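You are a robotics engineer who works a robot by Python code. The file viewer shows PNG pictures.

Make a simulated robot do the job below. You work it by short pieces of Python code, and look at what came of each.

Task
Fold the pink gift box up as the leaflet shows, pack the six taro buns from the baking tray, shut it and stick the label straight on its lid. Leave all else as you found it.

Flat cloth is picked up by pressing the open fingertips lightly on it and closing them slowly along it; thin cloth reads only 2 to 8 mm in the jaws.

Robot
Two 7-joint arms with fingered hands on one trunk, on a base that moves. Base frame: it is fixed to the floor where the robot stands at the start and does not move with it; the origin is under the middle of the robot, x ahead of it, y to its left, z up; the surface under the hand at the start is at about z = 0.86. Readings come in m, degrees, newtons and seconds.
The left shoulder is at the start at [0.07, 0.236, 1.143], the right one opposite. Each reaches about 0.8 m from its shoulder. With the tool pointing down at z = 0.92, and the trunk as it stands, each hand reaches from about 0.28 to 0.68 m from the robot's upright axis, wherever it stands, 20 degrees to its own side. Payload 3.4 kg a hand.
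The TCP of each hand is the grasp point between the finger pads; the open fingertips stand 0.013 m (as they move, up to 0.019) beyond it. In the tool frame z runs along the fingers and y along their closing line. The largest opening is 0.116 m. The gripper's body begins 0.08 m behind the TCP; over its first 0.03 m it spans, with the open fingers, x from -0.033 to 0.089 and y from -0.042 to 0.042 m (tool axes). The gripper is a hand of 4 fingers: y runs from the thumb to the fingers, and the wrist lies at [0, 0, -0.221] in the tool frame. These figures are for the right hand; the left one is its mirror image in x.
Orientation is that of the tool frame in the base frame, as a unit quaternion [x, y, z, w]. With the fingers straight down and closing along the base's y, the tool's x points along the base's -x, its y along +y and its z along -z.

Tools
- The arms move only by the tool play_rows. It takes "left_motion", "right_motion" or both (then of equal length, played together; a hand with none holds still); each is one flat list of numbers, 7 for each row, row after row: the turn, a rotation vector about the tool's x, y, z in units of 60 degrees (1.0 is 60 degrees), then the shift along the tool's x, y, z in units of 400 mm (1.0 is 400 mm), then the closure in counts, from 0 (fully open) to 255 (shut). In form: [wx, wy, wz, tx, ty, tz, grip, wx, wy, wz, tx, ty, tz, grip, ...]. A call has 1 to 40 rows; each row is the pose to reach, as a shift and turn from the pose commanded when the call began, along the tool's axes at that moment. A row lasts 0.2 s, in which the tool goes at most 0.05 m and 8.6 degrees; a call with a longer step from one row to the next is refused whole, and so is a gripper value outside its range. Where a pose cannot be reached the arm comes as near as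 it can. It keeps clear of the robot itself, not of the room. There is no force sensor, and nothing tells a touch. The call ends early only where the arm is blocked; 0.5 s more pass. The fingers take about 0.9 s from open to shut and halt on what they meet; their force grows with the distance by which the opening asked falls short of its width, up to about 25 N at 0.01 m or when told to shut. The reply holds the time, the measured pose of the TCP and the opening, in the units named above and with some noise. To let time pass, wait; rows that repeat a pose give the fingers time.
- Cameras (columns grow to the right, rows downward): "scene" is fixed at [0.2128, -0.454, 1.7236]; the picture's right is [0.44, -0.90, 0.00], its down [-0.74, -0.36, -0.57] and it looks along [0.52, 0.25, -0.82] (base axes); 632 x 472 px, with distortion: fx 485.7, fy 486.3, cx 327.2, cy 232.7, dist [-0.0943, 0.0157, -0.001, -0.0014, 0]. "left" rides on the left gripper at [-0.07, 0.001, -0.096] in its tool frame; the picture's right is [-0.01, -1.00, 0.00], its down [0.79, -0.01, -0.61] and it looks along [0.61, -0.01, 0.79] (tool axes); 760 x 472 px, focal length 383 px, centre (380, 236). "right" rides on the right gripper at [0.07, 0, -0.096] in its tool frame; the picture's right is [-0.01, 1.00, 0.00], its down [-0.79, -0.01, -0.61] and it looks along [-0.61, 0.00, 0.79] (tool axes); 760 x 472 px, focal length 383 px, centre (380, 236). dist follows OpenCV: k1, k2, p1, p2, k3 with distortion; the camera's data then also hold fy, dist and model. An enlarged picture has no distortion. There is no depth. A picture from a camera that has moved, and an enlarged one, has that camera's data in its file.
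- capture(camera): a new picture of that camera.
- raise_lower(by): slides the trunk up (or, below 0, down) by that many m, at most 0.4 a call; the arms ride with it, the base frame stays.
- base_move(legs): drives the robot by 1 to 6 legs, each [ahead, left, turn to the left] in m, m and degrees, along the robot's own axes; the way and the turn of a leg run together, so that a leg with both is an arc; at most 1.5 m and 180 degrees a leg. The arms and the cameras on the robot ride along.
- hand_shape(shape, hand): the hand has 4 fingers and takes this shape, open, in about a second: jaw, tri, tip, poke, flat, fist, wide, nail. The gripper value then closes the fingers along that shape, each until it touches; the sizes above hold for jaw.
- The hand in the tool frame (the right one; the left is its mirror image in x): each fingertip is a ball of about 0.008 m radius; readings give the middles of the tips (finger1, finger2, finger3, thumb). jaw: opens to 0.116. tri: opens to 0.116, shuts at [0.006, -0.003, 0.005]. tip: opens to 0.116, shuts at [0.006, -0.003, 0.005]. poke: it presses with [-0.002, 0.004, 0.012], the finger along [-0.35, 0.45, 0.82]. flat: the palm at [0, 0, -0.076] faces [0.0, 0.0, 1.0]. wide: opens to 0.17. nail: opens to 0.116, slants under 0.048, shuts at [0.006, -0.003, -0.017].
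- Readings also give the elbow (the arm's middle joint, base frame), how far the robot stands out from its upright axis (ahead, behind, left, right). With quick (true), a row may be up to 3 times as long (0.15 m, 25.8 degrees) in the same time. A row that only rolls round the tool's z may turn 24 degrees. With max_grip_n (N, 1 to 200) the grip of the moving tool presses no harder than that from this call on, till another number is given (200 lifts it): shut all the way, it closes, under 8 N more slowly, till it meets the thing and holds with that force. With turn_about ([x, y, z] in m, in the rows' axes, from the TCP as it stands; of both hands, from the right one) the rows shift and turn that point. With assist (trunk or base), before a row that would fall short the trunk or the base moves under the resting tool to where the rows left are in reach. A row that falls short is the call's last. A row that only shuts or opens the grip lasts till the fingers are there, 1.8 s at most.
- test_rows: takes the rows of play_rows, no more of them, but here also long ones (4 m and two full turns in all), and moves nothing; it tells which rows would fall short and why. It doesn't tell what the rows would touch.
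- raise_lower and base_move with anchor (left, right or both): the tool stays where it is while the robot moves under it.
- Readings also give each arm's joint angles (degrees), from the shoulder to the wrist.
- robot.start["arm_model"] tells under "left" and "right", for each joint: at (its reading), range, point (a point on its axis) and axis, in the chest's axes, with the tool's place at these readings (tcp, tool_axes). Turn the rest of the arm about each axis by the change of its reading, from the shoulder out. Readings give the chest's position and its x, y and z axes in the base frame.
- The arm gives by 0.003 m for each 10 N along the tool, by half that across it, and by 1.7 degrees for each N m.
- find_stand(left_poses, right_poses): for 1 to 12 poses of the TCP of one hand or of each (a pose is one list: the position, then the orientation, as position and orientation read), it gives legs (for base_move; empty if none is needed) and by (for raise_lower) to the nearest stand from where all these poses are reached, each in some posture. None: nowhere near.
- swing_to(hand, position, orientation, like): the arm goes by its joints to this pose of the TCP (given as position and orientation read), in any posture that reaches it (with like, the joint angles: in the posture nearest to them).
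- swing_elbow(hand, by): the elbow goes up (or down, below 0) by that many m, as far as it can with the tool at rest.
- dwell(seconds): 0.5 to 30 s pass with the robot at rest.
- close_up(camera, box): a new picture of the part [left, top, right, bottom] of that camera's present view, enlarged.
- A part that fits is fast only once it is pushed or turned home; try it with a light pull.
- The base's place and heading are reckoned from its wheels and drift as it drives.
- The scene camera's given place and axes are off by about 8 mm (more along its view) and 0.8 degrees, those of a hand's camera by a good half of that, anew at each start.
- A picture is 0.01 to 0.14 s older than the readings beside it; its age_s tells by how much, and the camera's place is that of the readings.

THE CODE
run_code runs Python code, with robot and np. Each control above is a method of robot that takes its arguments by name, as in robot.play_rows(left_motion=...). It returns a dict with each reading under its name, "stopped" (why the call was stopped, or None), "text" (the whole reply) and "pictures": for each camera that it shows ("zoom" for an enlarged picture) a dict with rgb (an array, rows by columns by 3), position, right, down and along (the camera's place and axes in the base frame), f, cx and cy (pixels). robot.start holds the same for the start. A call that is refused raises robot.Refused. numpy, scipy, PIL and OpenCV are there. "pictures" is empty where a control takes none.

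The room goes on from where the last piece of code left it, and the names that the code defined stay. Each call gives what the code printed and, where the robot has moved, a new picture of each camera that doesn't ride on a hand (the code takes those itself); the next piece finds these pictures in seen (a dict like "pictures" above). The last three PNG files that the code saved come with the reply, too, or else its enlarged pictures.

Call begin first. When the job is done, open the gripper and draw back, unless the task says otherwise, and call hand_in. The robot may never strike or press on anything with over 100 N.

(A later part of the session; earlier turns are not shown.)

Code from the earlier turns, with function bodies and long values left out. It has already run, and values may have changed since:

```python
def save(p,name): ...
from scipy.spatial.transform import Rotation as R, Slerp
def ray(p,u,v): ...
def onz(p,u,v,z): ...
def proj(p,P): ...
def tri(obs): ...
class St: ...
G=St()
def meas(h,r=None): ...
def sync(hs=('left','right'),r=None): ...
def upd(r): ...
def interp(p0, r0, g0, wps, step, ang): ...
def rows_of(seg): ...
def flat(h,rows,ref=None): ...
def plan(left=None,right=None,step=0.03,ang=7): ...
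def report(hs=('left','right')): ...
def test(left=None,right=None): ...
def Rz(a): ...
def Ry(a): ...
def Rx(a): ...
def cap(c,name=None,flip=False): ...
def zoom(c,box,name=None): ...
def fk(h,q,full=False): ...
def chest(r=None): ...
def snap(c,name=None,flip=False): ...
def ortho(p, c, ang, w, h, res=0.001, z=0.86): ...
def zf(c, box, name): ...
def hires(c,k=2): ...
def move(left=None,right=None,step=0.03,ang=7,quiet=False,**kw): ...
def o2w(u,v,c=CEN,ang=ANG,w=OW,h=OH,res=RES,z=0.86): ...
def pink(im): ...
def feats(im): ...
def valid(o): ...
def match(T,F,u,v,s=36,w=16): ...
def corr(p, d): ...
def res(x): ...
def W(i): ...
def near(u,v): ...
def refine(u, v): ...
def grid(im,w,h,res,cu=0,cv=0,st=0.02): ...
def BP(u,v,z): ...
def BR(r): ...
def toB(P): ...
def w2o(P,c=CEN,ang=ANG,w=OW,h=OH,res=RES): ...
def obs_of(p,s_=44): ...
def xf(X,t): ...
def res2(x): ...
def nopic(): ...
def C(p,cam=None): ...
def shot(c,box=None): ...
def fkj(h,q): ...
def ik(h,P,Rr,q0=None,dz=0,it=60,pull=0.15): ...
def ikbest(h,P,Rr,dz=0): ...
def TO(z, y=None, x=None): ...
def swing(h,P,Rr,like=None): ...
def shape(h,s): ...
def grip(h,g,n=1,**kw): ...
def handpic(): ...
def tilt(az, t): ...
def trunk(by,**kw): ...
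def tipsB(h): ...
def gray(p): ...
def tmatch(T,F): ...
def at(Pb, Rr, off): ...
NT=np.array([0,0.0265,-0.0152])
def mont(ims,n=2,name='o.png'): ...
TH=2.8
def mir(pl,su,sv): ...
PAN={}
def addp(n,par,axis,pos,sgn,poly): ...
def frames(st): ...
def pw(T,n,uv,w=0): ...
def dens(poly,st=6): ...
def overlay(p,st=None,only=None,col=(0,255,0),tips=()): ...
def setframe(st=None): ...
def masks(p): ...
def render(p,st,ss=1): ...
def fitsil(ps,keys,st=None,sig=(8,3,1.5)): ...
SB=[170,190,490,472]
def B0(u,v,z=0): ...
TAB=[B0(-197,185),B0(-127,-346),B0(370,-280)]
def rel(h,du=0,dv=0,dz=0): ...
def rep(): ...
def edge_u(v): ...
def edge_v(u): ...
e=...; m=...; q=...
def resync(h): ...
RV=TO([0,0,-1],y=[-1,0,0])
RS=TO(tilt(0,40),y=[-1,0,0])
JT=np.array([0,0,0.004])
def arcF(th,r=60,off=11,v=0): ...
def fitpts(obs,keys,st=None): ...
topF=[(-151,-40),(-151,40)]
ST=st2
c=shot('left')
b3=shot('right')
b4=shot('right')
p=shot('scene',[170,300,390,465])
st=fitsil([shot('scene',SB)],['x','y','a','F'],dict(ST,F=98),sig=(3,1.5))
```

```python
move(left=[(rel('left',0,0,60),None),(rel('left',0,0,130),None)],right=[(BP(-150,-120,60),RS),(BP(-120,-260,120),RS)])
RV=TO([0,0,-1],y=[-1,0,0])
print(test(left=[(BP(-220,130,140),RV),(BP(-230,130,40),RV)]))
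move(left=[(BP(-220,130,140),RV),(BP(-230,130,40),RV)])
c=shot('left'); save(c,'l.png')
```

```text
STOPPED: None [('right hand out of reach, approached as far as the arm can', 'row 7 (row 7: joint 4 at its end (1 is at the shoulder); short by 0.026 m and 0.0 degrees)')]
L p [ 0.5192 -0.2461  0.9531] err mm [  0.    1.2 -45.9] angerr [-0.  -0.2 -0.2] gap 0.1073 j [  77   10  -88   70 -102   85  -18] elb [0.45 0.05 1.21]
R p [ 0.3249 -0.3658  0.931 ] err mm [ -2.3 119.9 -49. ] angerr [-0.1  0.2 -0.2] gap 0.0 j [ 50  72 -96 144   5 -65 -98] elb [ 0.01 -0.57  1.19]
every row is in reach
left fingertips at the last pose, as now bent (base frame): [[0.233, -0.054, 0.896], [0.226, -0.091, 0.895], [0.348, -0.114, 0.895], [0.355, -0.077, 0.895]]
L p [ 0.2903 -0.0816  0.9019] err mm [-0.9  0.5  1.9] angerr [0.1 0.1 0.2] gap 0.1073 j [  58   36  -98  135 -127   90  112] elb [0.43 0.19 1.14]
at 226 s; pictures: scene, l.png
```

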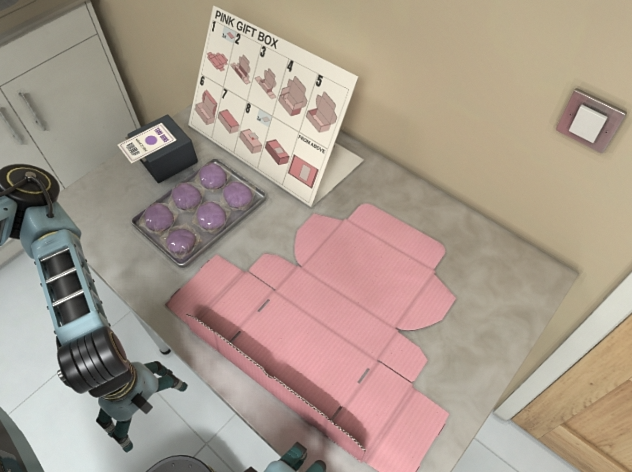

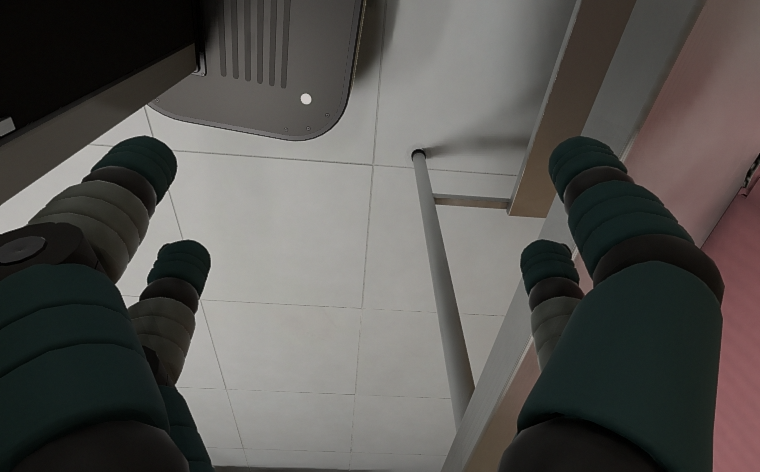

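```python
class Halt(Exception): pass
_move=move
def move(*a,**k):
    soft=k.pop('soft',False)
    ok=_move(*a,**k)
    if not ok and not soft: raise Halt('move stopped')
    return ok
def toRob(P):
    x,y,hd=G.last['robot x, y, heading']; return Rz(-hd).apply(np.array(P)-[x,y,0])
leg=onz(c,418,153,0.0); print('leg',leg,toRob(leg),toB(leg))
o,d=ray(c,432,199); t=((leg[:2]-o[:2])@d[:2])/(d[:2]@d[:2]); zs=(o+t*d)[2]; print('shelf z',zs)
for px in((510,212),(578,0)): print(toRob(onz(c,*px,zs)),toB(onz(c,*px,zs)))
for zb in(0.15,0.25):
  print(zb,[np.round(toRob(onz(c,*px,zb))[:2],3).tolist() for px in((362,0),(350,90),(335,128),(305,140),(200,122),(200,70))])
print(toRob(onz(c,385,20,0)),G.last['stands out'])
```

```text
leg [ 0.3346 -0.4898  0.    ] [ 0.4302 -0.2911  0.    ] [-112.0459 -262.6174 -860.    ]
shelf z 0.24988148991610082
[ 0.6286 -0.284   0.2499] [  84.0671 -293.4165 -610.1185]
[0.5704 0.1354 0.2499] [ 106.5794  129.467  -610.1185]
0.15 [[0.216, 0.053], [0.219, -0.115], [0.199, -0.205], [0.134, -0.247], [-0.101, -0.251], [-0.093, -0.137]]
0.25 [[0.218, 0.063], [0.221, -0.085], [0.203, -0.164], [0.146, -0.202], [-0.062, -0.205], [-0.054, -0.104]]
[0.2717 0.0105 0.    ] [0.396, 0.263, 0.434, 0.547]
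at 226 s; pictures: none, as the robot has not moved
```

```python
G.virt=None
def chest(r=None):
    if G.virt is not None:
        u,v,z,hd=G.virt; return BP(u,v,z),Rz(G.a+hd).as_matrix()
    r=r or G.last
    return np.array(r['chest position']),np.array(r['chest axes']).T
def ikfam(h,P,Rr,fam):
    best=None
    for j7 in(-100,0,100):
        q,e,m,pts=ik(h,P,Rr,[55,35,-80,90,-100 if fam>0 else 50,80*fam,j7],it=40)
        if best is None or (e<0.002,m)>(best[1]<0.002,best[2]): best=(q,e,m)
    return best
def show(nm,h,P,Rr,fams=(1,-1)):
    s_=''
    for f in fams:
        q,e,m=ikfam(h,P,Rr,f); s_+=' | '+(str(np.round(q).astype(int))+' m%d'%m if e<0.002 else 'X %.0fmm'%(e*1000))
    print(nm,s_)
def dirv(az,t): return tilt(az,t)
for virt in((-375,30,400,0),(-375,30,470,0)):
    G.virt=virt; print(virt)
    for z in(60,160): show('pinchF%d'%z,'left',BP(-79,0,z),TO([0,0,-1],y=[-1,0,0]),(1,))
    for az in(90,65):
        z=tilt(az,40); show('dust%d'%az,'right',BP(225,-130,10),TO(z,y=[0,0,-1])); show('dust%d+'%az,'right',BP(225,-130,10),TO(z,y=[0,0,1]))
    show('rodB','right',BP(130,-90,50),TO([-0.15,1,-0.35],x=[0,0,1])); show('rodB2','right',BP(70,-90,75),TO([-0.15,1,-0.35],x=[0.5,0,1]))
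    show('rodB3','right',BP(130,-90,50),TO([0.2,1,-0.35],x=[0,0,1]))
    show('holdL','left',BP(0,240,10),TO([0,0,-1],y=[-1,0,0]),(1,))
    show('earL','left',BP(100,180,45),TO(tilt(-90,45),y=[1,0,0])); show('earL','left',BP(100,180,45),TO(tilt(-90,45),y=[-1,0,0]))
G.virt=None
```

```text
(-375, 30, 400, 0)
pinchF60  | [  75   13 -100  112 -109   84  102] m31
pinchF160  | [ 91  13 -94 117 -91  86 104] m27
dust90  | [  65   12  -62   11  -75   76 -105] m9 | [ 63  11 -45  11  88 -78  76] m9
dust90+  | [ 65  12 -62  11 -75  76  75] m9 | [  63   11  -50   11   93  -77 -104] m9
dust65  | [ 55  37 -72  62 -76  47 -60] m59 | [ 41  29 -41  62  79 -61 120] m51
dust65+  | [ 53  37 -68  62 -80  49 120] m51 | [ 49  35 -60  62  94 -52 -59] m58
rodB  | [ 53  33 -76  46 -33  78 157] m15 | [ 42  28 -46  46 121 -85 -16] m29
rodB2  | [  27   40  -37   76  -60   78 -157] m14 | [ 29  42 -43  76 124 -76  21] m38
rodB3  | [ 51  50 -85  75 -17  46 157] m15 | [ 20  34 -27  75 112 -64   0] m50
holdL  | [  61   58  -89  117 -115   76   62] m27
earL  | [  38   49  -53   87  -78   65 -164] m7 | [ 44  52 -63  87 108 -60  15] m54
earL  | [ 46  52 -65  87 -71  59  14] m55 | [  36   48  -50   87  101  -66 -164] m8
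(-375, 30, 470, 0)
pinchF60  | [  65   12 -103  104 -119   80   98] m34
pinchF160  | [  79   13  -98  114 -104   85  103] m29
dust90  | X 36mm | X 38mm
dust90+  | X 36mm | X 38mm
dust65  | [ 47  26 -61  43 -80  49 -74] m41 | [ 41  21 -42  43  83 -55 106] m41
dust65+  | [ 47  26 -61  43 -80  49 106] m41 | [ 43  23 -46  43  87 -53 -74] m41
rodB  | X 14mm | X 14mm
rodB2  | [  62   40 -111   60   -5   66  168] m3 | [ 29  34 -44  60 121 -79  10] m36
rodB3  | [ 39  38 -71  56 -27  55 153] m19 | [ 23  27 -32  56 115 -66 -15] m48
holdL  | [  54   53  -93  107 -121   68   61] m37
earL  | [  70   46 -112   75  -34   42  169] m2 | [ 40  45 -63  75 108 -58   5] m55
earL  | [ 41  45 -66  75 -70  57   4] m58 | X 7mm
at 226 s; pictures: none, as the robot has not moved
```

```python
move(left=[(BP(-210,150,170),RV)])
move(right=[(BP(-70,-240,170),TO([0,0,-1],y=[-1,0,0]))])
def drive_to(P,hd):
    x,y,h0=G.last['robot x, y, heading']; d=toRob(P); legs=[]
    dh=hd-h0
    if abs(dh)>0.7: legs.append([0,0,float(dh)]); d=Rz(-dh).apply(d)
    legs.append([float(d[0]),float(d[1]),0])
    r=upd(robot.base_move(legs=legs)); sync(); print(r['stopped'],r['robot x, y, heading'],toB(chest()[0]),r['stands out'])
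drive_to(BP(-378,30,0),G.a)
print(toB(meas('left')[0]),toB(meas('right')[0]))
```

```text
L p [ 0.3149 -0.0682  1.0302] err mm [ 0.4 -2.   0.2] angerr [0.3 0.2 0.3] gap 0.1074 j [  70   40  -79  144 -100  101  113] elb [0.45 0.2  1.2 ]
R p [ 0.3807 -0.4742  1.0328] err mm [0.6 1.1 2.8] angerr [ 0.5 -0.2 -0.2] gap 0.0 j [  78   60  -79  106   85  -92 -145] elb [ 0.09 -0.57  1.24]
None [0.1262, -0.1501, -11.1] [-375.076    34.1712  411.1   ] [0.515, 0.263, 0.454, 0.527]
[-123.4956  123.1991  171.    ] [  86.2649 -230.9355  173.    ]
at 233 s; pictures: scene
```

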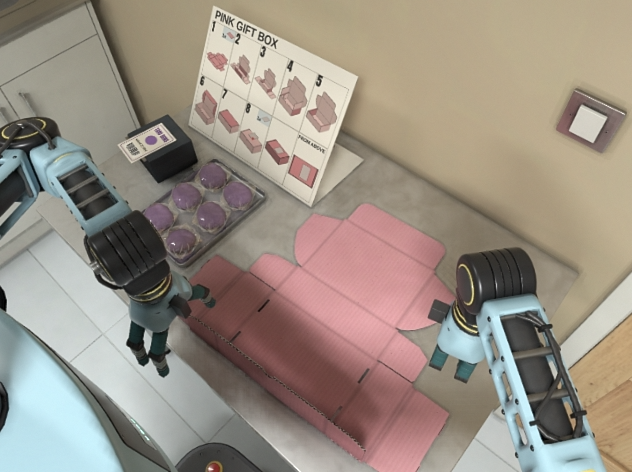

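```python
G.sR=R.identity(); G.st=np.zeros(3)
def shot(c,box=None):
    p=dict(cap(c) if box is None else zoom(c,box)); p['cam']=c; p=C(p)
    if c=='scene':
        p['position']=G.sR.apply(p['position'])+G.st
        for k in('right','down','along'): p[k]=G.sR.apply(p[k])
    return p
def register(sh,ss):
    global TAB
    dR=Rz(sh['a']-ss['a']); t=np.array([sh['x'],sh['y'],0])/1000-dR.apply(np.array([ss['x'],ss['y'],0])/1000)
    G.sR=dR*G.sR; G.st=dR.apply(G.st)+t; TAB=[dR.apply(x)+t for x in TAB]
    print('drift',round(sh['x']-ss['x'],1),round(sh['y']-ss['y'],1),round(sh['a']-ss['a'],2))
swing('right',BP(60,-230,200),TO(tilt(90,10),y=[-1,0,0]),G.last['right_joint angles'])
swing('left',BP(-20,200,200),TO(tilt(-90,10),y=[-1,0,0]),G.last['left_joint angles'])
a=shot('left'); b=shot('right'); p=shot('scene',SB)
sa=fitsil([a],['x','y','a']); sb=fitsil([b],['x','y','a']); sh=fitsil([a,b],['x','y','a']); ss=fitsil([p],['x','y','a'])
mont([overlay(a,sh),overlay(b,sh)])
```

```text
R p [ 0.5104 -0.4893  1.0589] err mm [ 0.7  0.2 -1.1] angerr [-0.1 -0.  -0. ] gap 0.0 j [  77   68  -73  112   95  -90 -138] elb [ 0.23 -0.66  1.25]
L p [ 0.5097 -0.052   1.0605] err mm [-0.8  0.1  0.5] angerr [ 0.1 -0.1 -0.1] gap 0.1074 j [ 69  64 -65 133 -89  91  68] elb [0.42 0.27 1.23]
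{'x': 493.4, 'y': -253.7, 'a': -10.8}
{'x': 491.2, 'y': -253.0, 'a': -10.5}
{'x': 492.7, 'y': -252.4, 'a': -11.0}
{'x': 492.6, 'y': -252.8, 'a': -10.5}
at 236 s; pictures: scene, o.png
```

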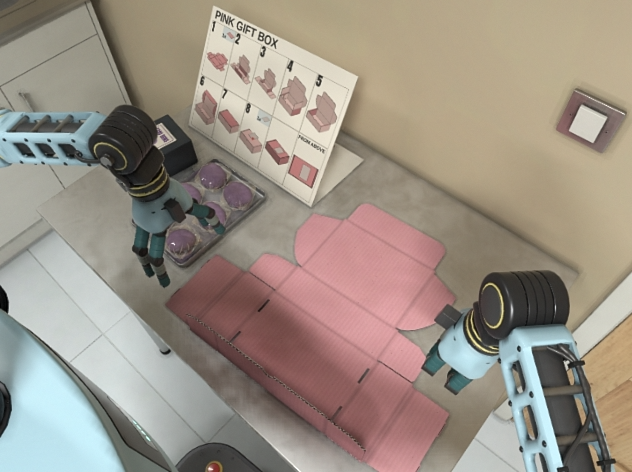

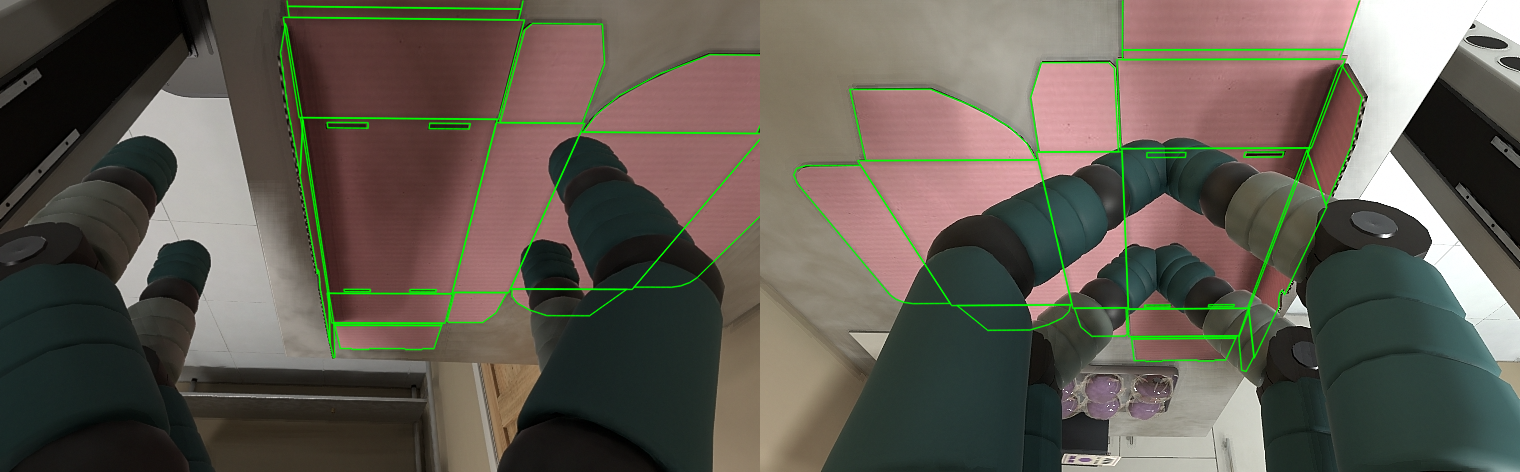

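```python
ST.update(x=492.7,y=-252.8,a=-10.7); setframe()
shape('right','nail'); grip('right',165)
RD=TO(tilt(72,40),y=[0,0,-1])
move(right=[(at((205,-215,90),RD,NT),RD),(at((205,-215,25),RD,NT),RD)])
RP=TO(tilt(180,6),y=[-1,0,0])
move(left=[(BP(-68,0,120),RP,170),(BP(-73,0,57),RP,170)],step=0.02)
grip('left',255,max_grip_n=12); print(G.last['left_finger_gap'],np.round(tipsB('left'),1))
RP2=TO(tilt(180,18),y=[-1,0,0])
move(left=[(BP(-58,0,145),RP2)],step=0.008); print(G.last['left_finger_gap'])
b=shot('right'); p=shot('scene',SB); mont([b,p])
```

```text
STOPPED: None [('right hand out of reach, approached as far as the arm can', 'row 6 (row 6: joint 7 at its end (1 is at the shoulder); short by 0.017 m and 8.0 degrees)')]
R p [ 0.5755 -0.4836  1.0168] err mm [-93.2  -7.9 126.4] angerr [ -4.6  24.9 -39.6] gap 0.0414 j [  65   65  -67  104   90  -72 -173] elb [ 0.24 -0.65  1.22]
Traceback (most recent call last):
  File "code53", line 5, in <module>
    move(right=[(at((205,-215,90),RD,NT),RD),(at((205,-215,25),RD,NT),RD)])
    ~~~~^^^^^^^^^^^^^^^^^^^^^^^^^^^^^^^^^^^^^^^^^^^^^^^^^^^^^^^^^^^^^^^^^^^
  File "code49", line 7, in move
    if not ok and not soft: raise Halt('move stopped')
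                            ^^^^^^^^^^^^^^^^^^^^^^^^^^
Halt: move stopped
at 241 s; pictures: scene
```

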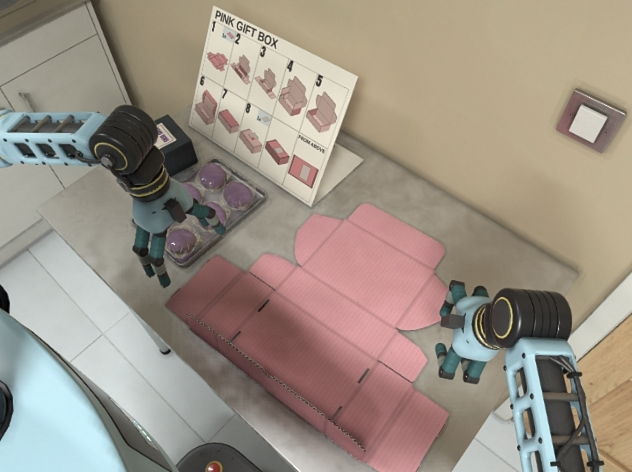

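```python
def move(left=None,right=None,soft=False,check=True,**k):
    if check:
        rows=plan(left,right,k.get('step',0.03),k.get('ang',7)); a={}
        for h,rw in rows.items():
            idx=np.unique(np.round(np.linspace(0,len(rw)-1,min(len(rw),40))).astype(int)); a[h+'_motion']=flat(h,[rw[i] for i in idx])
        t=robot.test_rows(**a)['text']
        if 'fall short' in t: print(t[:500]); raise Halt('would fall short')
    ok=_move(left,right,**k)
    if not ok and not soft: raise Halt('move stopped')
    return ok
def grip(h,g,n=1,**kw): return _move(**{h:[(None,None,g,1)]*n},quiet=True,**kw)
swing('right',at((190,-225,130),RD,NT),RD,[41,29,-41,62,79,-61,120])
move(right=[(at((205,-215,25),RD,NT),RD)])
RP=TO(tilt(180,6),y=[-1,0,0])
move(left=[(BP(-68,0,120),RP,170),(BP(-73,0,57),RP,170)],step=0.02)
grip('left',255,max_grip_n=12); print(G.last['left_finger_gap'],np.round(tipsB('left'),1))
RP2=TO(tilt(180,18),y=[-1,0,0])
move(left=[(BP(-58,0,145),RP2)],step=0.008); print(G.last['left_finger_gap'])
b=shot('right'); p=shot('scene',SB); mont([b,p])
```

```text
R p [ 0.6518 -0.4828  0.9951] err mm [-0.3 -0.  -0.3] angerr [ 0.3 -0.1  0.1] gap 0.0414 j [ 47  46 -40  76  93 -75 120] elb [ 0.28 -0.61  1.14]
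R p [ 0.6698 -0.4747  0.8903] err mm [ 1.1  1.  -0.1] angerr [ 0.3 -0.1  0.1] gap 0.0414 j [ 44  35 -42  57  90 -68 106] elb [ 0.3  -0.57  1.11]
L p [ 0.4201 -0.2389  0.9164] err mm [-0.9  0.3 -0.6] angerr [-0.   0.2  0.1] gap 0.0397 j [  63   14  -90  107 -111   91   93] elb [0.49 0.06 1.14]
0.0013 [[-79.5  19.2  52. ]
 [-79.1 -19.   52.9]
 [-65.8 -18.8  51.1]
 [-65.8  18.9  51.8]]
L p [ 0.4341 -0.243   1.0057] err mm [-1.6 -1.   0.7] angerr [ 0.   0.1 -0.1] gap 0.0017 j [ 70  12 -80 100 -90 100  88] elb [0.5  0.05 1.18]
0.0017
at 256 s; pictures: scene, o.png
```

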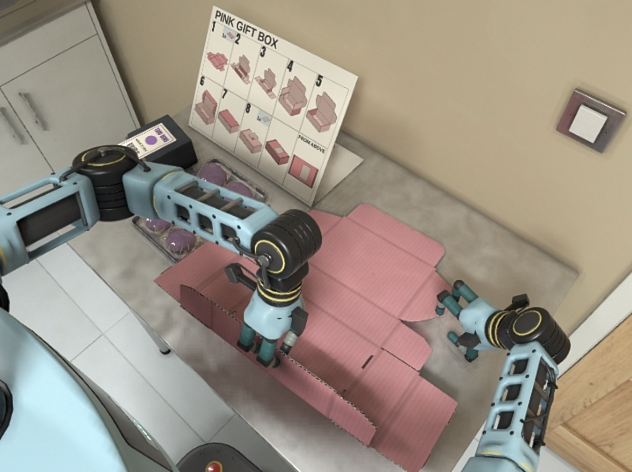

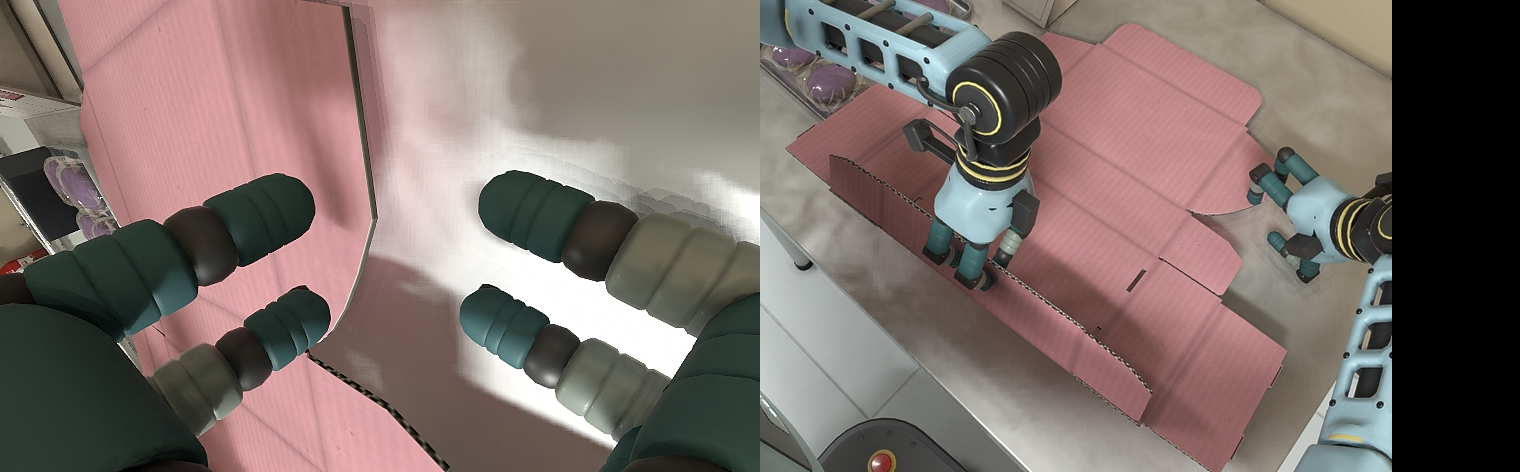

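```python
st=dict(ST,z=62,pitch=16,B=7,lid=4,tuck=1); d_=Rz(G.a).apply([0,0,0])
c=shot('left')
st=fitsil([b,p],['x','y','a','z','pitch','roll','B','lid'],st,sig=(12,6,3,1.5))
T=frames(st)
for n,uv in(('dR',(190,-161)),('dR',(218,-175)),('dR',(277,-175)),('lid',(200,-112)),('eBR',(146,-168)),('tuck',(372,0))): print(n,uv,np.round(toB(pw(T,n,uv,-1.4)[0]),1))
mont([overlay(b,st),overlay(p,st)])
```

```text
{'x': 507.3, 'y': -258.4, 'a': -7.4, 'z': 36.6, 'pitch': 7.5, 'roll': 6.1, 'B': 1.8, 'lid': -4.1}
dR (190, -161) [ 210.3 -151.8   -4.2]
dR (218, -175) [ 238.4 -164.   -10.4]
dR (277, -175) [ 296.5 -160.4  -20.3]
lid (200, -112) [ 218.  -102.5   -0.8]
eBR (146, -168) [ 167.3 -161.4    2.1]
tuck (372, 0) [382.5  19.2 -16.8]
at 256 s; pictures: o.png
```

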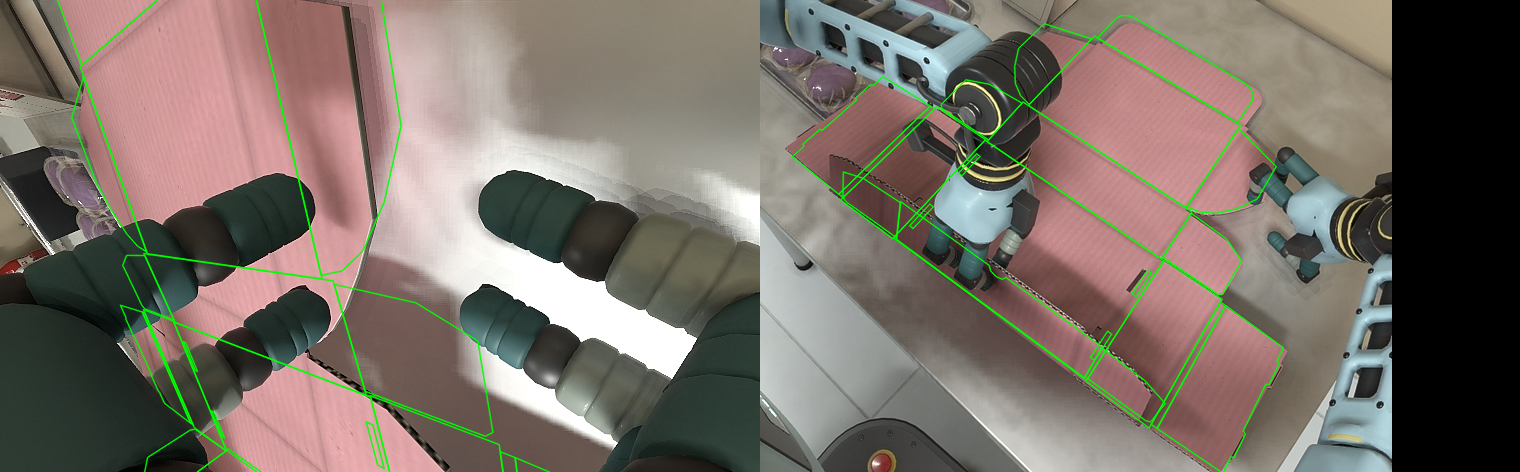

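```python
obs=[(b,'dR',(218,-175),(375,218)),(b,'dR',(277,-175),(348,5)),(b,'eBR',(146,-168),(390,405)),(p,'iR',(73,-273.5),(527,350)),(p,'iR',(-73,-273.5),(463,470)),(p,'iL',(-73,273.5),(26,149)),(p,'eBR',(133,-194),(483,262)),(p,'lid',(305,-112),(488,128)),(p,'lid',(305,112),(340,46))]
st=fitpts(obs,['x','y','a','z','pitch','roll','B','lid'],dict(ST,z=62,pitch=16,B=7,lid=4,tuck=1,sL=-2,sR=-2))
T=frames(st)
for n,uv in(('dR',(190,-161)),('dR',(218,-175)),('dR',(277,-175)),('lid',(200,-112)),('eBR',(146,-168)),('tuck',(372,0))): print(n,uv,np.round(toB(pw(T,n,uv,-1.4)[0]),1))
mont([overlay(b,st),overlay(p,st)])
```

```text
{'x': 499.3, 'y': -255.3, 'a': -10.7, 'z': 76.5, 'pitch': 17.3, 'roll': -1.8, 'B': 0.2, 'lid': 6.8} [ 1.4  2.  -1.3 -0.8 -2.5 -2.6  2.1  1.1 -0.2  1.6  0.4 -1.4  1.2  1.9  0.2  2.9 -1.5  2.1]
dR (190, -161) [ 190.8 -162.1   29.8]
dR (218, -175) [ 218.5 -176.    25.3]
dR (277, -175) [ 276.6 -175.8   14.9]
lid (200, -112) [ 200.2 -113.1   26.6]
eBR (146, -168) [ 147.5 -169.2   38.4]
tuck (372, 0) [368.7  -0.5  -6. ]
at 256 s; pictures: o.png
```

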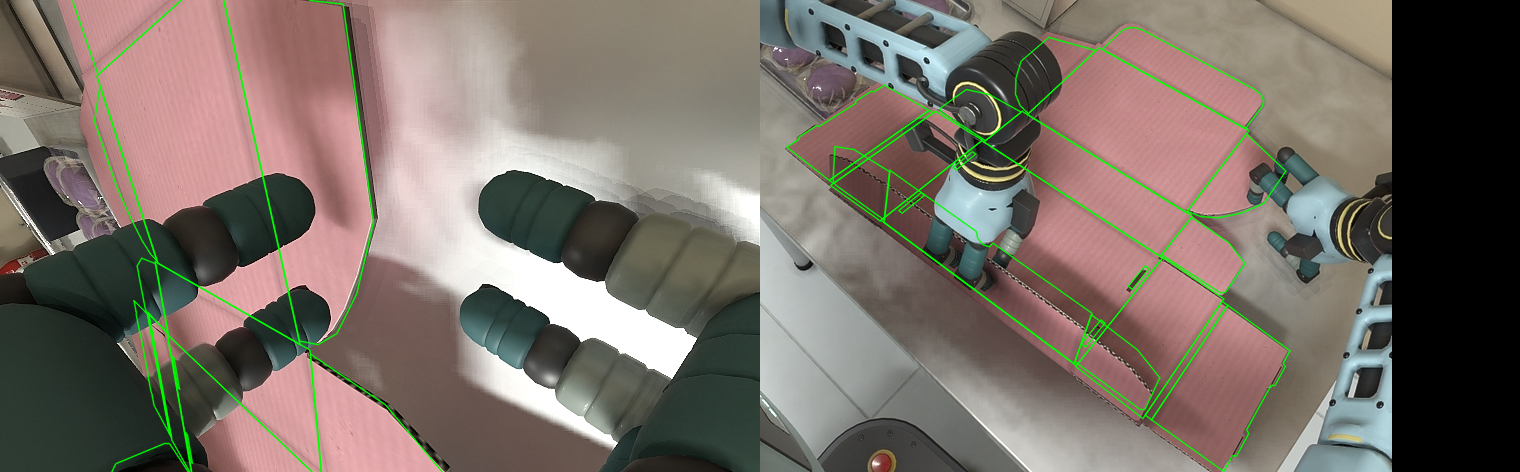

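```python
move(right=[(at((205,-210,12.5),RD,NT),RD),(at((215,-132,12.5),RD,NT),RD)],step=0.012)
move(left=[(BP(-73,0,58),RP)],step=0.008)
grip('left',170,max_grip_n=200)
LH=TO([0,0,-1],y=[0,1,0])
move(left=[(BP(-70,0,110),RP,170),(BP(-5,10,110),LH,20)])
b=shot('right'); p=shot('scene',SB); c=shot('left'); st=dict(ST,B=7,lid=3); mont([overlay(b,st),overlay(p,st),overlay(c,st)])
```

```text
R p [ 0.693  -0.3963  0.876 ] err mm [-0.9 -0.3 -1.9] angerr [ 0.3 -0.1  0.1] gap 0.0414 j [ 45  26 -46  58  83 -63 114] elb [ 0.32 -0.53  1.1 ]
L p [ 0.4198 -0.2392  0.9186] err mm [-1.2  0.   0.6] angerr [0.  0.1 0.1] gap 0.0018 j [  65   14  -91  107 -110   90   94] elb [0.49 0.06 1.15]
L p [ 0.4907 -0.2418  0.9692] err mm [ 1.1  0.2 -0.8] angerr [ 0.1  0.2 -0.1] gap 0.1066 j [  77   16  -92  104 -103   88   -1] elb [0.51 0.07 1.21]
at 266 s; pictures: scene, o.png
```

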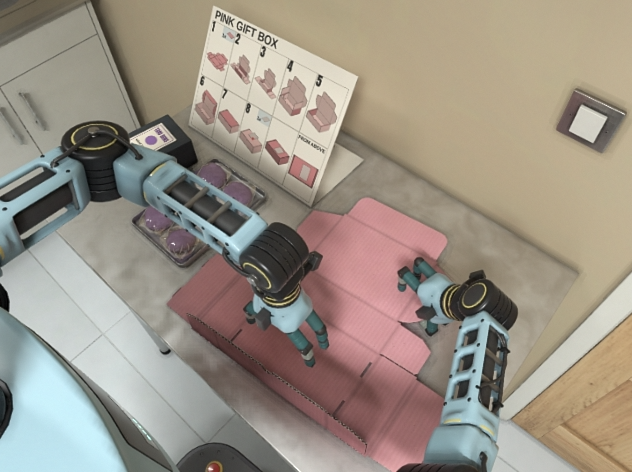

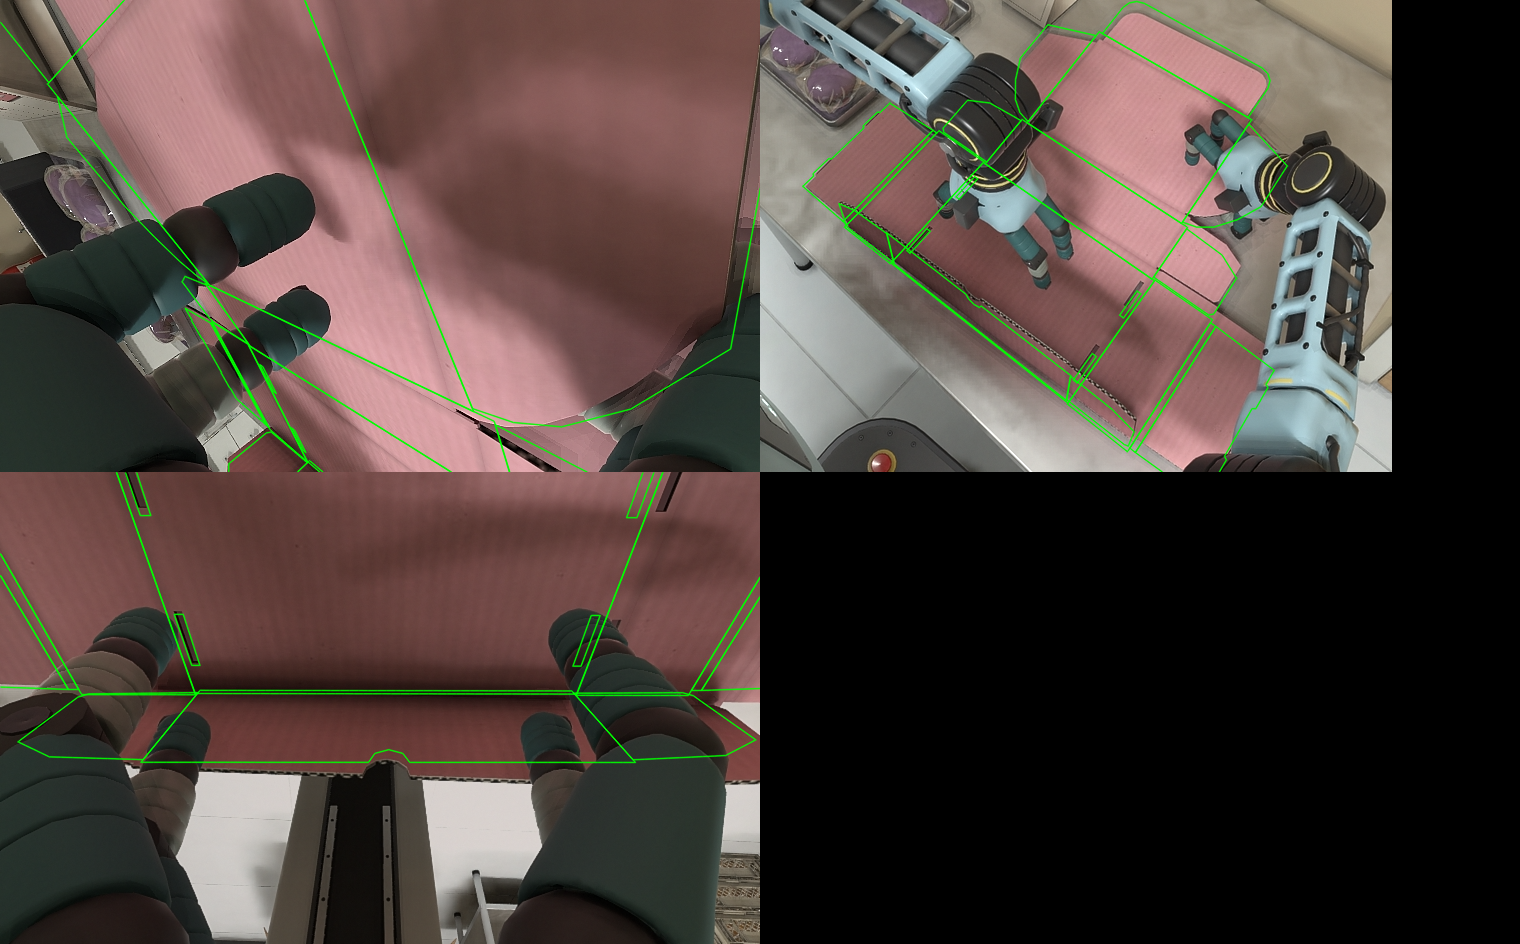

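```python
from matplotlib.path import Path
def tipyz(shp,g):
    gap=0.116*(1-g/255)
    if shp=='nail' and gap<0.05: return gap/2+0.006,(-0.015 if gap>0.035 else -0.019)
    if shp=='wide': return 0.0885-0.083*g/255,-0.009+0.014*min(1,g/80)
    return max(0.005,gap/2+0.008),0.005
def hand_spheres(h,shp,g):
    y,z=tipyz(shp,g); b=np.array([0.026,-0.076]); t=np.array([y,z]); D=np.linalg.norm(t-b); l1,l2=0.048,0.045; D=min(D,l1+l2-1e-5)
    a_=(l1*l1-l2*l2+D*D)/(2*D); e=(t-b)/np.linalg.norm(t-b); k=b+a_*e+np.sqrt(max(0,l1*l1-a_*a_))*np.array([e[1],-e[0]])
    S=[];N=[]
    for sx in(1,-1):
        for sy in(1,-1):
            tag=('+' if sy>0 else '-')+('x' if sx>0 else 'o')
            for f in np.linspace(0,1,6): q=k+(t-k)*f; S.append((sx*0.019,sy*q[0],q[1],0.0095-0.0015*f)); N.append(('tip' if f==1 else 'knuckle' if f==0 else 'dist')+tag)
            for f in np.linspace(0,1,5)[:-1]: q=b+(k-b)*f; S.append((sx*0.019,sy*q[0],q[1],0.010)); N.append('prox'+tag)
    for x in(-0.021,0,0.021):
        for y_ in(-0.03,-0.01,0.01,0.03):
            for z_ in(-0.088,-0.102,-0.116): S.append((x,y_,z_,0.012)); N.append('palm')
    for z_,r in((-0.14,0.033),(-0.165,0.033),(-0.19,0.036),(-0.221,0.052)): S.append((0,0,z_,r)); N.append('wrist')
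    m=1 if h=='right' else -1
    for x,z_,r in((0.074,-0.102,0.02),(0.06,-0.125,0.012),(0.045,-0.14,0.012)): S.append((m*x,0,z_,r)); N.append('cam')
    return np.array(S),N
def seg_dist(Q,poly):
    A=poly; Bq=np.roll(poly,-1,0); d=Bq-A; t=np.clip(((Q[:,None]-A)*d).sum(-1)/(d*d).sum(-1),0,1)
    return np.linalg.norm(Q[:,None]-A-t[...,None]*d,axis=-1).min(1)
def world_spheres(h,P,Rr,shp,g,arm=None):
    S,N=hand_spheres(h,shp,g); X=P+Rr.apply(S[:,:3]); r=S[:,3]
    if arm is not None:
        w=P+Rr.apply([0,0,-0.221]); F=np.array([w+(arm-w)*f for f in np.linspace(0.15,1,7)]); X=np.vstack([X,F]); r=np.r_[r,[0.045]*6,0.065]; N=N+['forearm']*7
    return X,r,N
def clear(h,P,Rr,shp,g,st,thr=4,arm=None):
    X,r,N=world_spheres(h,P,Rr,shp,g,arm); T=frames(st); out={}
    for n in PAN:
        L=(X-T[n][1])@np.linalg.inv(T[n][0]).T; ins=Path(PAN[n]['poly']).contains_points(L[:,:2]); dp=np.where(ins,0,seg_dist(L[:,:2],PAN[n]['poly']))
        d=np.hypot(dp,np.maximum(np.abs(L[:,2])-TH/2,0))-r*1000
        for i in np.argsort(d):
            if d[i]>thr: break
            out.setdefault(n+':'+N[i],round(float(d[i])))
    d=(X[:,2]-G.zt-r)*1000; i=d.argmin()
    if d[i]<thr: out['table:'+N[i]]=round(float(d[i]))
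    return out
def hh(L,Rr_):
    X,r,N=world_spheres('left',*L); Y,s_,M=world_spheres('right',*Rr_); d=np.linalg.norm(X[:,None]-Y,axis=-1)-r[:,None]-s_; i,j=np.unravel_index(d.argmin(),d.shape); return round(d[i,j]*1000),N[i],M[j]
def lidpose(Bang):
    lam=min(0.45*Bang,18); st=dict(ST,B=Bang,lid=lam); T=frames(st); phi=Bang+lam
    tip=pw(T,'lid',[(215,-132,-9.4)])[0]; n=Rz(-G.a).apply(T['lid'][0][:,2]*1000)
    z0=tilt(72,40); z=np.array([np.interp(phi,[10,60,110],[z0[i],(0.3,0.92,-0.25)[i],(0.15,0.97,-0.15)[i]]) for i in range(3)])
    xl=Rz(-G.a).apply(T['lid'][0][:,0]*1000); Rr=TO(z,x=xl)
    return tip-Rr.apply(NT),Rr,st
RH=TO(tilt(0,25),y=[-1,0,0]); PH=at((20,-20,11),RH,JT)
q=G.last['right_joint angles']; ql,e,m,ptsl=ik('left',PH,RH); print(np.round(ql),e,m)
for Bang in(8,15,25,40,55,70,80,90,100,120):
    P,Rr,st=lidpose(Bang); q,e,m,pts=ik('right',P,Rr,q)
    print(Bang,np.round(toB(P)),np.round(q),round(e,3),round(m),clear('right',P,Rr,'nail',165,st,arm=pts[3]),'| L',{k:v for k,v in clear('left',PH,RH,'jaw',255,st,10,ptsl[3]).items() if 'floor' not in k and 'table' not in k},hh((PH,RH,'jaw',255),(P,Rr,'nail',165))[0])
```

```text
Traceback (most recent call last):
  File "code58", line 2, in <module>
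    from matplotlib.path import Path
ModuleNotFoundError: No module named 'matplotlib'
at 266 s; pictures: none, as the robot has not moved
```

```python
def inpoly(Q,poly):
    A=poly; Bq=np.roll(poly,-1,0); x,y=Q[:,0:1],Q[:,1:2]
    c=((A[:,1]>y)!=(Bq[:,1]>y))&(x<(Bq[:,0]-A[:,0])*(y-A[:,1])/(Bq[:,1]-A[:,1]+1e-12)+A[:,0]); return c.sum(1)%2==1
def tipyz(shp,g):
    gap=0.116*(1-g/255)
    if shp=='nail' and gap<0.05: return gap/2+0.006,(-0.015 if gap>0.035 else -0.019)
    if shp=='wide': return 0.0885-0.083*g/255,-0.009+0.014*min(1,g/80)
    return (0.005 if g>250 else gap/2+0.008),0.005
def hand_spheres(h,shp,g):
    y,z=tipyz(shp,g); b=np.array([0.026,-0.076]); t=np.array([y,z]); D=np.linalg.norm(t-b); l1,l2=0.048,0.045; D=min(D,l1+l2-1e-5)
    a_=(l1*l1-l2*l2+D*D)/(2*D); e=(t-b)/np.linalg.norm(t-b); k=b+a_*e+np.sqrt(max(0,l1*l1-a_*a_))*np.array([e[1],-e[0]])
    S=[];N=[]
    for sx in(1,-1):
        for sy in(1,-1):
            tag=('+' if sy>0 else '-')+('x' if sx>0 else 'o')
            for f in np.linspace(0,1,6): q=k+(t-k)*f; S.append((sx*0.019,sy*q[0],q[1],0.0095-0.0015*f)); N.append(('tip' if f==1 else 'knuckle' if f==0 else 'dist')+tag)
            for f in np.linspace(0,1,5)[:-1]: q=b+(k-b)*f; S.append((sx*0.019,sy*q[0],q[1],0.010)); N.append('prox'+tag)
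    for x in(-0.021,0,0.021):
        for y_ in(-0.03,-0.01,0.01,0.03):
            for z_ in(-0.088,-0.102,-0.116): S.append((x,y_,z_,0.012)); N.append('palm')
    for z_,r in((-0.14,0.033),(-0.165,0.033),(-0.19,0.036),(-0.221,0.052)): S.append((0,0,z_,r)); N.append('wrist')
    m=1 if h=='right' else -1
    for x,z_,r in((0.074,-0.102,0.02),(0.06,-0.125,0.012),(0.045,-0.14,0.012)): S.append((m*x,0,z_,r)); N.append('cam')
    return np.array(S),N
def seg_dist(Q,poly):
    A=poly; Bq=np.roll(poly,-1,0); d=Bq-A; t=np.clip(((Q[:,None]-A)*d).sum(-1)/(d*d).sum(-1),0,1)
    return np.linalg.norm(Q[:,None]-A-t[...,None]*d,axis=-1).min(1)
def world_spheres(h,P,Rr,shp,g,arm=None):
    S,N=hand_spheres(h,shp,g); X=P+Rr.apply(S[:,:3]); r=S[:,3]
    if arm is not None:
        w=P+Rr.apply([0,0,-0.221]); F=np.array([w+(arm-w)*f for f in np.linspace(0.15,1,7)]); X=np.vstack([X,F]); r=np.r_[r,[0.045]*6,0.065]; N=N+['forearm']*7
    return X,r,N
def clear(h,P,Rr,shp,g,st,thr=4,arm=None):
    X,r,N=world_spheres(h,P,Rr,shp,g,arm); T=frames(st); out={}
    for n in PAN:
        L=(X-T[n][1])@np.linalg.inv(T[n][0]).T; ins=inpoly(L[:,:2],PAN[n]['poly']); dp=np.where(ins,0,seg_dist(L[:,:2],PAN[n]['poly']))
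        d=np.hypot(dp,np.abs(L[:,2]))-TH/2-r*1000; k=0
        for i in np.argsort(d):
            if d[i]>thr or k>=3: break
            if n+':'+N[i] not in out: out[n+':'+N[i]]=round(float(d[i])); k+=1
    d=(X[:,2]-G.zt-r)*1000; i=d.argmin()
    if d[i]<thr: out['table:'+N[i]]=round(float(d[i]))
    return out
def hh(L,Rr_):
    X,r,N=world_spheres('left',*L); Y,s_,M=world_spheres('right',*Rr_); d=np.linalg.norm(X[:,None]-Y,axis=-1)-r[:,None]-s_; i,j=np.unravel_index(d.argmin(),d.shape); return round(d[i,j]*1000),N[i],M[j]
def lidpose(Bang):
    lam=min(0.45*Bang,18); st=dict(ST,B=Bang,lid=lam); T=frames(st); phi=Bang+lam
    tip=pw(T,'lid',[(215,-132,-9.4)])[0]
    z0=tilt(72,40); z=np.array([np.interp(phi,[10,60,110],[z0[i],(0.3,0.92,-0.25)[i],(0.15,0.97,-0.15)[i]]) for i in range(3)])
    xl=Rz(-G.a).apply(T['lid'][0][:,0]*1000); Rr=TO(z,x=xl)
    return tip-Rr.apply(NT),Rr,st
RH=TO(tilt(0,25),y=[-1,0,0]); PH=at((20,-20,11),RH,JT)
q=G.last['right_joint angles']; ql,e,m,ptsl=ik('left',PH,RH); print(np.round(ql),e,m)
for Bang in(8,15,25,40,55,70,80,90,100,120):
    P,Rr,st=lidpose(Bang); q,e,m,pts=ik('right',P,Rr,q)
    print(Bang,np.round(toB(P)),np.round(q),round(e,3),round(m),clear('right',P,Rr,'nail',165,st,arm=pts[3]),'| L',{k:v for k,v in clear('left',PH,RH,'jaw',255,st,10,ptsl[3]).items() if 'floor' not in k and 'table' not in k},hh((PH,RH,'jaw',255),(P,Rr,'nail',165))[0])
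```

```text
[  76.    4. -113.  100. -134.   77.  110.] 2.265203059697816e-16 27.01644267224596
8 [ 215. -102.   20.] [ 43.  28. -45.  60.  84. -62.  94.] 0.0 51 {'dR:prox+x': -8, 'dR:knuckle+x': -2, 'dR:dist+x': -2, 'table:knuckle+o': 1} | L {} 132
15 [ 208. -103.   42.] [ 39.  30. -40.  65.  89. -62.  84.] 0.0 53 {'dR:prox+x': -9, 'dR:prox+o': -1, 'dR:tip+o': 0} | L {} 126
25 [ 193. -104.   72.] [ 31.  32. -31.  72.  96. -62.  67.] 0.0 53 {'dR:prox+x': -9, 'dR:tip+o': -1, 'dR:prox+o': 1} | L {} 118
40 [ 160. -108.  106.] [ 18.  29. -15.  79. 104. -66.  38.] 0.0 49 {'dR:prox+x': -3, 'dR:tip+o': -1, 'dR:tip+x': 1} | L {} 97
55 [ 128. -109.  123.] [ 11.  29.  -8.  87. 104. -71.  26.] 0.0 44 {'dR:prox+x': -5, 'dR:tip+o': -1, 'dR:tip+x': 1} | L {} 84
70 [  93. -111.  131.] [  5.  29.  -4.  93. 106. -74.  11.] 0.0 41 {'dR:prox+x': -3, 'dR:tip+o': -1, 'dR:tip+x': 1} | L {} 78
80 [  69. -113.  131.] [  1.  29.  -2.  96. 107. -76.  -0.] 0.0 39 {'dR:tip+o': -1, 'dR:prox+x': 0, 'dR:tip+x': 1} | L {} 70
90 [  45. -114.  127.] [ -3.  29.  -0.  98. 109. -78. -13.] 0.0 37 {'dR:tip+o': 0, 'dR:tip+x': 0, 'dR:prox+x': 2} | L {} 63
100 [  24. -115.  119.] [ -8.  29.   1. 100. 110. -78. -25.] 0.0 37 {'dR:tip+o': 0, 'dR:tip+x': 0, 'dR:prox+x': 2} | L {'tuck:forearm': -21, 'tuck:wrist': 5} 64
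120 [ -14. -117.   92.] [-16.  28.   4. 102. 110. -79. -51.] 0.0 36 {'eFR:dist-x': -9, 'eFR:knuckle-x': -8, 'eFR:prox-x': -7, 'dR:tip+x': 0, 'dR:tip+o': 0} | L {'B:knuckle-x': -2, 'B:knuckle-o': -2, 'B:prox-o': 1, 'lid:wrist': -33, 'lid:palm': -12, 'lid:cam': -12, 'tuck:wrist': -20, 'tuck:forearm': 3} 67
at 266 s; pictures: none, as the robot has not moved
```

```python
def lidpose(Bang,vv=-143):
    lam=min(0.45*Bang,18); st=dict(ST,B=Bang,lid=lam); T=frames(st); phi=Bang+lam
    tip=pw(T,'lid',[(215,vv,-9.4)])[0]
    z0=tilt(72,40); z=np.array([np.interp(phi,[10,60,110],[z0[i],(0.3,0.92,-0.25)[i],(0.15,0.97,-0.15)[i]]) for i in range(3)])
    xl=Rz(-G.a).apply(T['lid'][0][:,0]*1000); Rr=TO(z,x=xl)
    return tip-Rr.apply(NT),Rr,st
move(left=[(at((25,-20,100),RH,JT),RH,255),(at((20,-20,30),RH,JT),RH,255)],step=0.02)
resync('left')
move(left=[(at((20,-20,7.5),RH,JT),RH)],step=0.006); print(np.round(tipsB('left'),1))
move(right=[lidpose(b_)[:2] for b_ in(10,15,20,25,30,35,40,45)],step=0.012)
b=shot('right'); p=shot('scene',SB); st=lidpose(45)[2]; mont([overlay(b,st),overlay(p,st)])
```

```text
L p [ 0.5067 -0.275   0.8935] err mm [-0.3  0.9 -0.1] angerr [ 0.2 -0.  -0.2] gap 0.0 j [  61    9  -97  103 -146   89   98] elb [0.48 0.04 1.13]
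L p [ 0.5062 -0.2754  0.8938] err mm [-0.8  0.5  0.2] angerr [ 0.2 -0.  -0.2] gap 0.0 j [  61    9  -97  103 -145   89   98] elb [0.48 0.04 1.13]
L p [ 0.5069 -0.277   0.8771] err mm [-0.1 -1.1  6. ] angerr [ 0.2 -0.2 -0.2] gap 0.0 j [  60    9  -98  100 -147   87   98] elb [0.48 0.04 1.13]
[[ 11.2  -2.5  11.8]
 [ 15.9 -39.3  11.9]
 [ 23.8 -40.5  15.5]
 [ 20.6  -2.8  14.5]]
R p [ 0.6176 -0.3972  0.9726] err mm [-0.2  0.4  0.1] angerr [0.2 0.2 0.2] gap 0.0416 j [ 17  37 -20  82 115 -63  31] elb [ 0.21 -0.56  1.06]
at 276 s; pictures: scene, o.png
```

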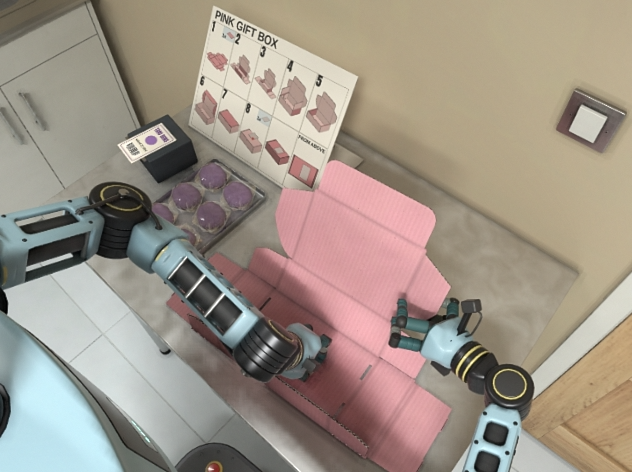

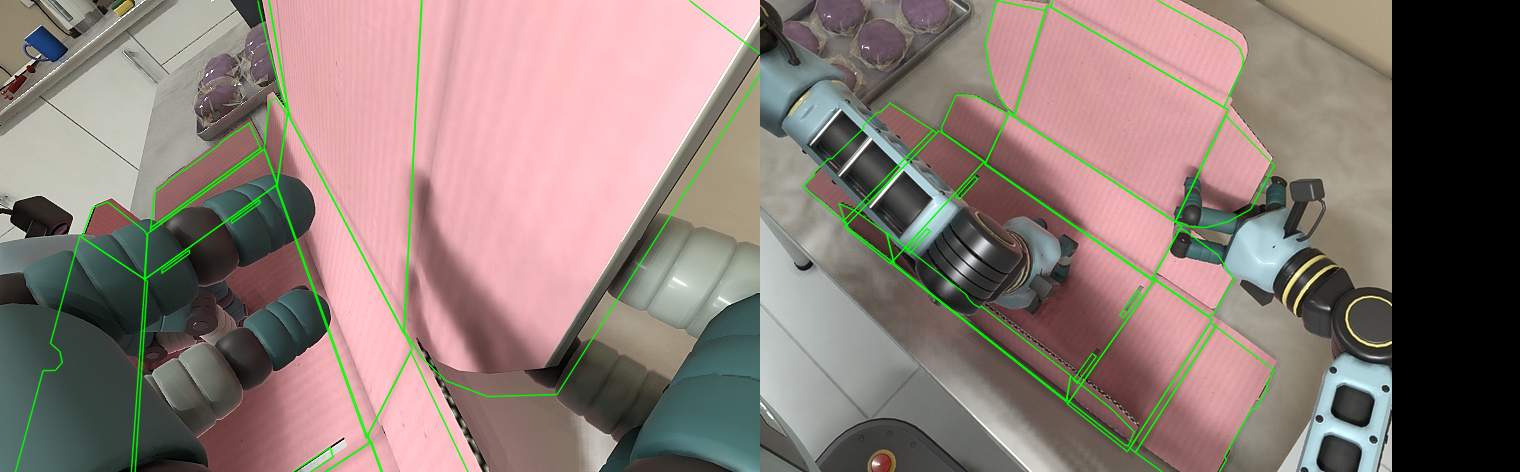

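```python
SB=[120,130,530,472]
p=shot('scene',SB)
st=fitsil([p],['x','y','a','B','lid','tuck','dR'],st,sig=(6,3,1.5))
mont([overlay(b,st),overlay(p,st)])
```

```text
{'x': 498.0, 'y': -253.0, 'a': -10.0, 'B': 48.7, 'lid': 9.7, 'tuck': 0.3, 'dR': 10.3}
at 276 s; pictures: o.png
```

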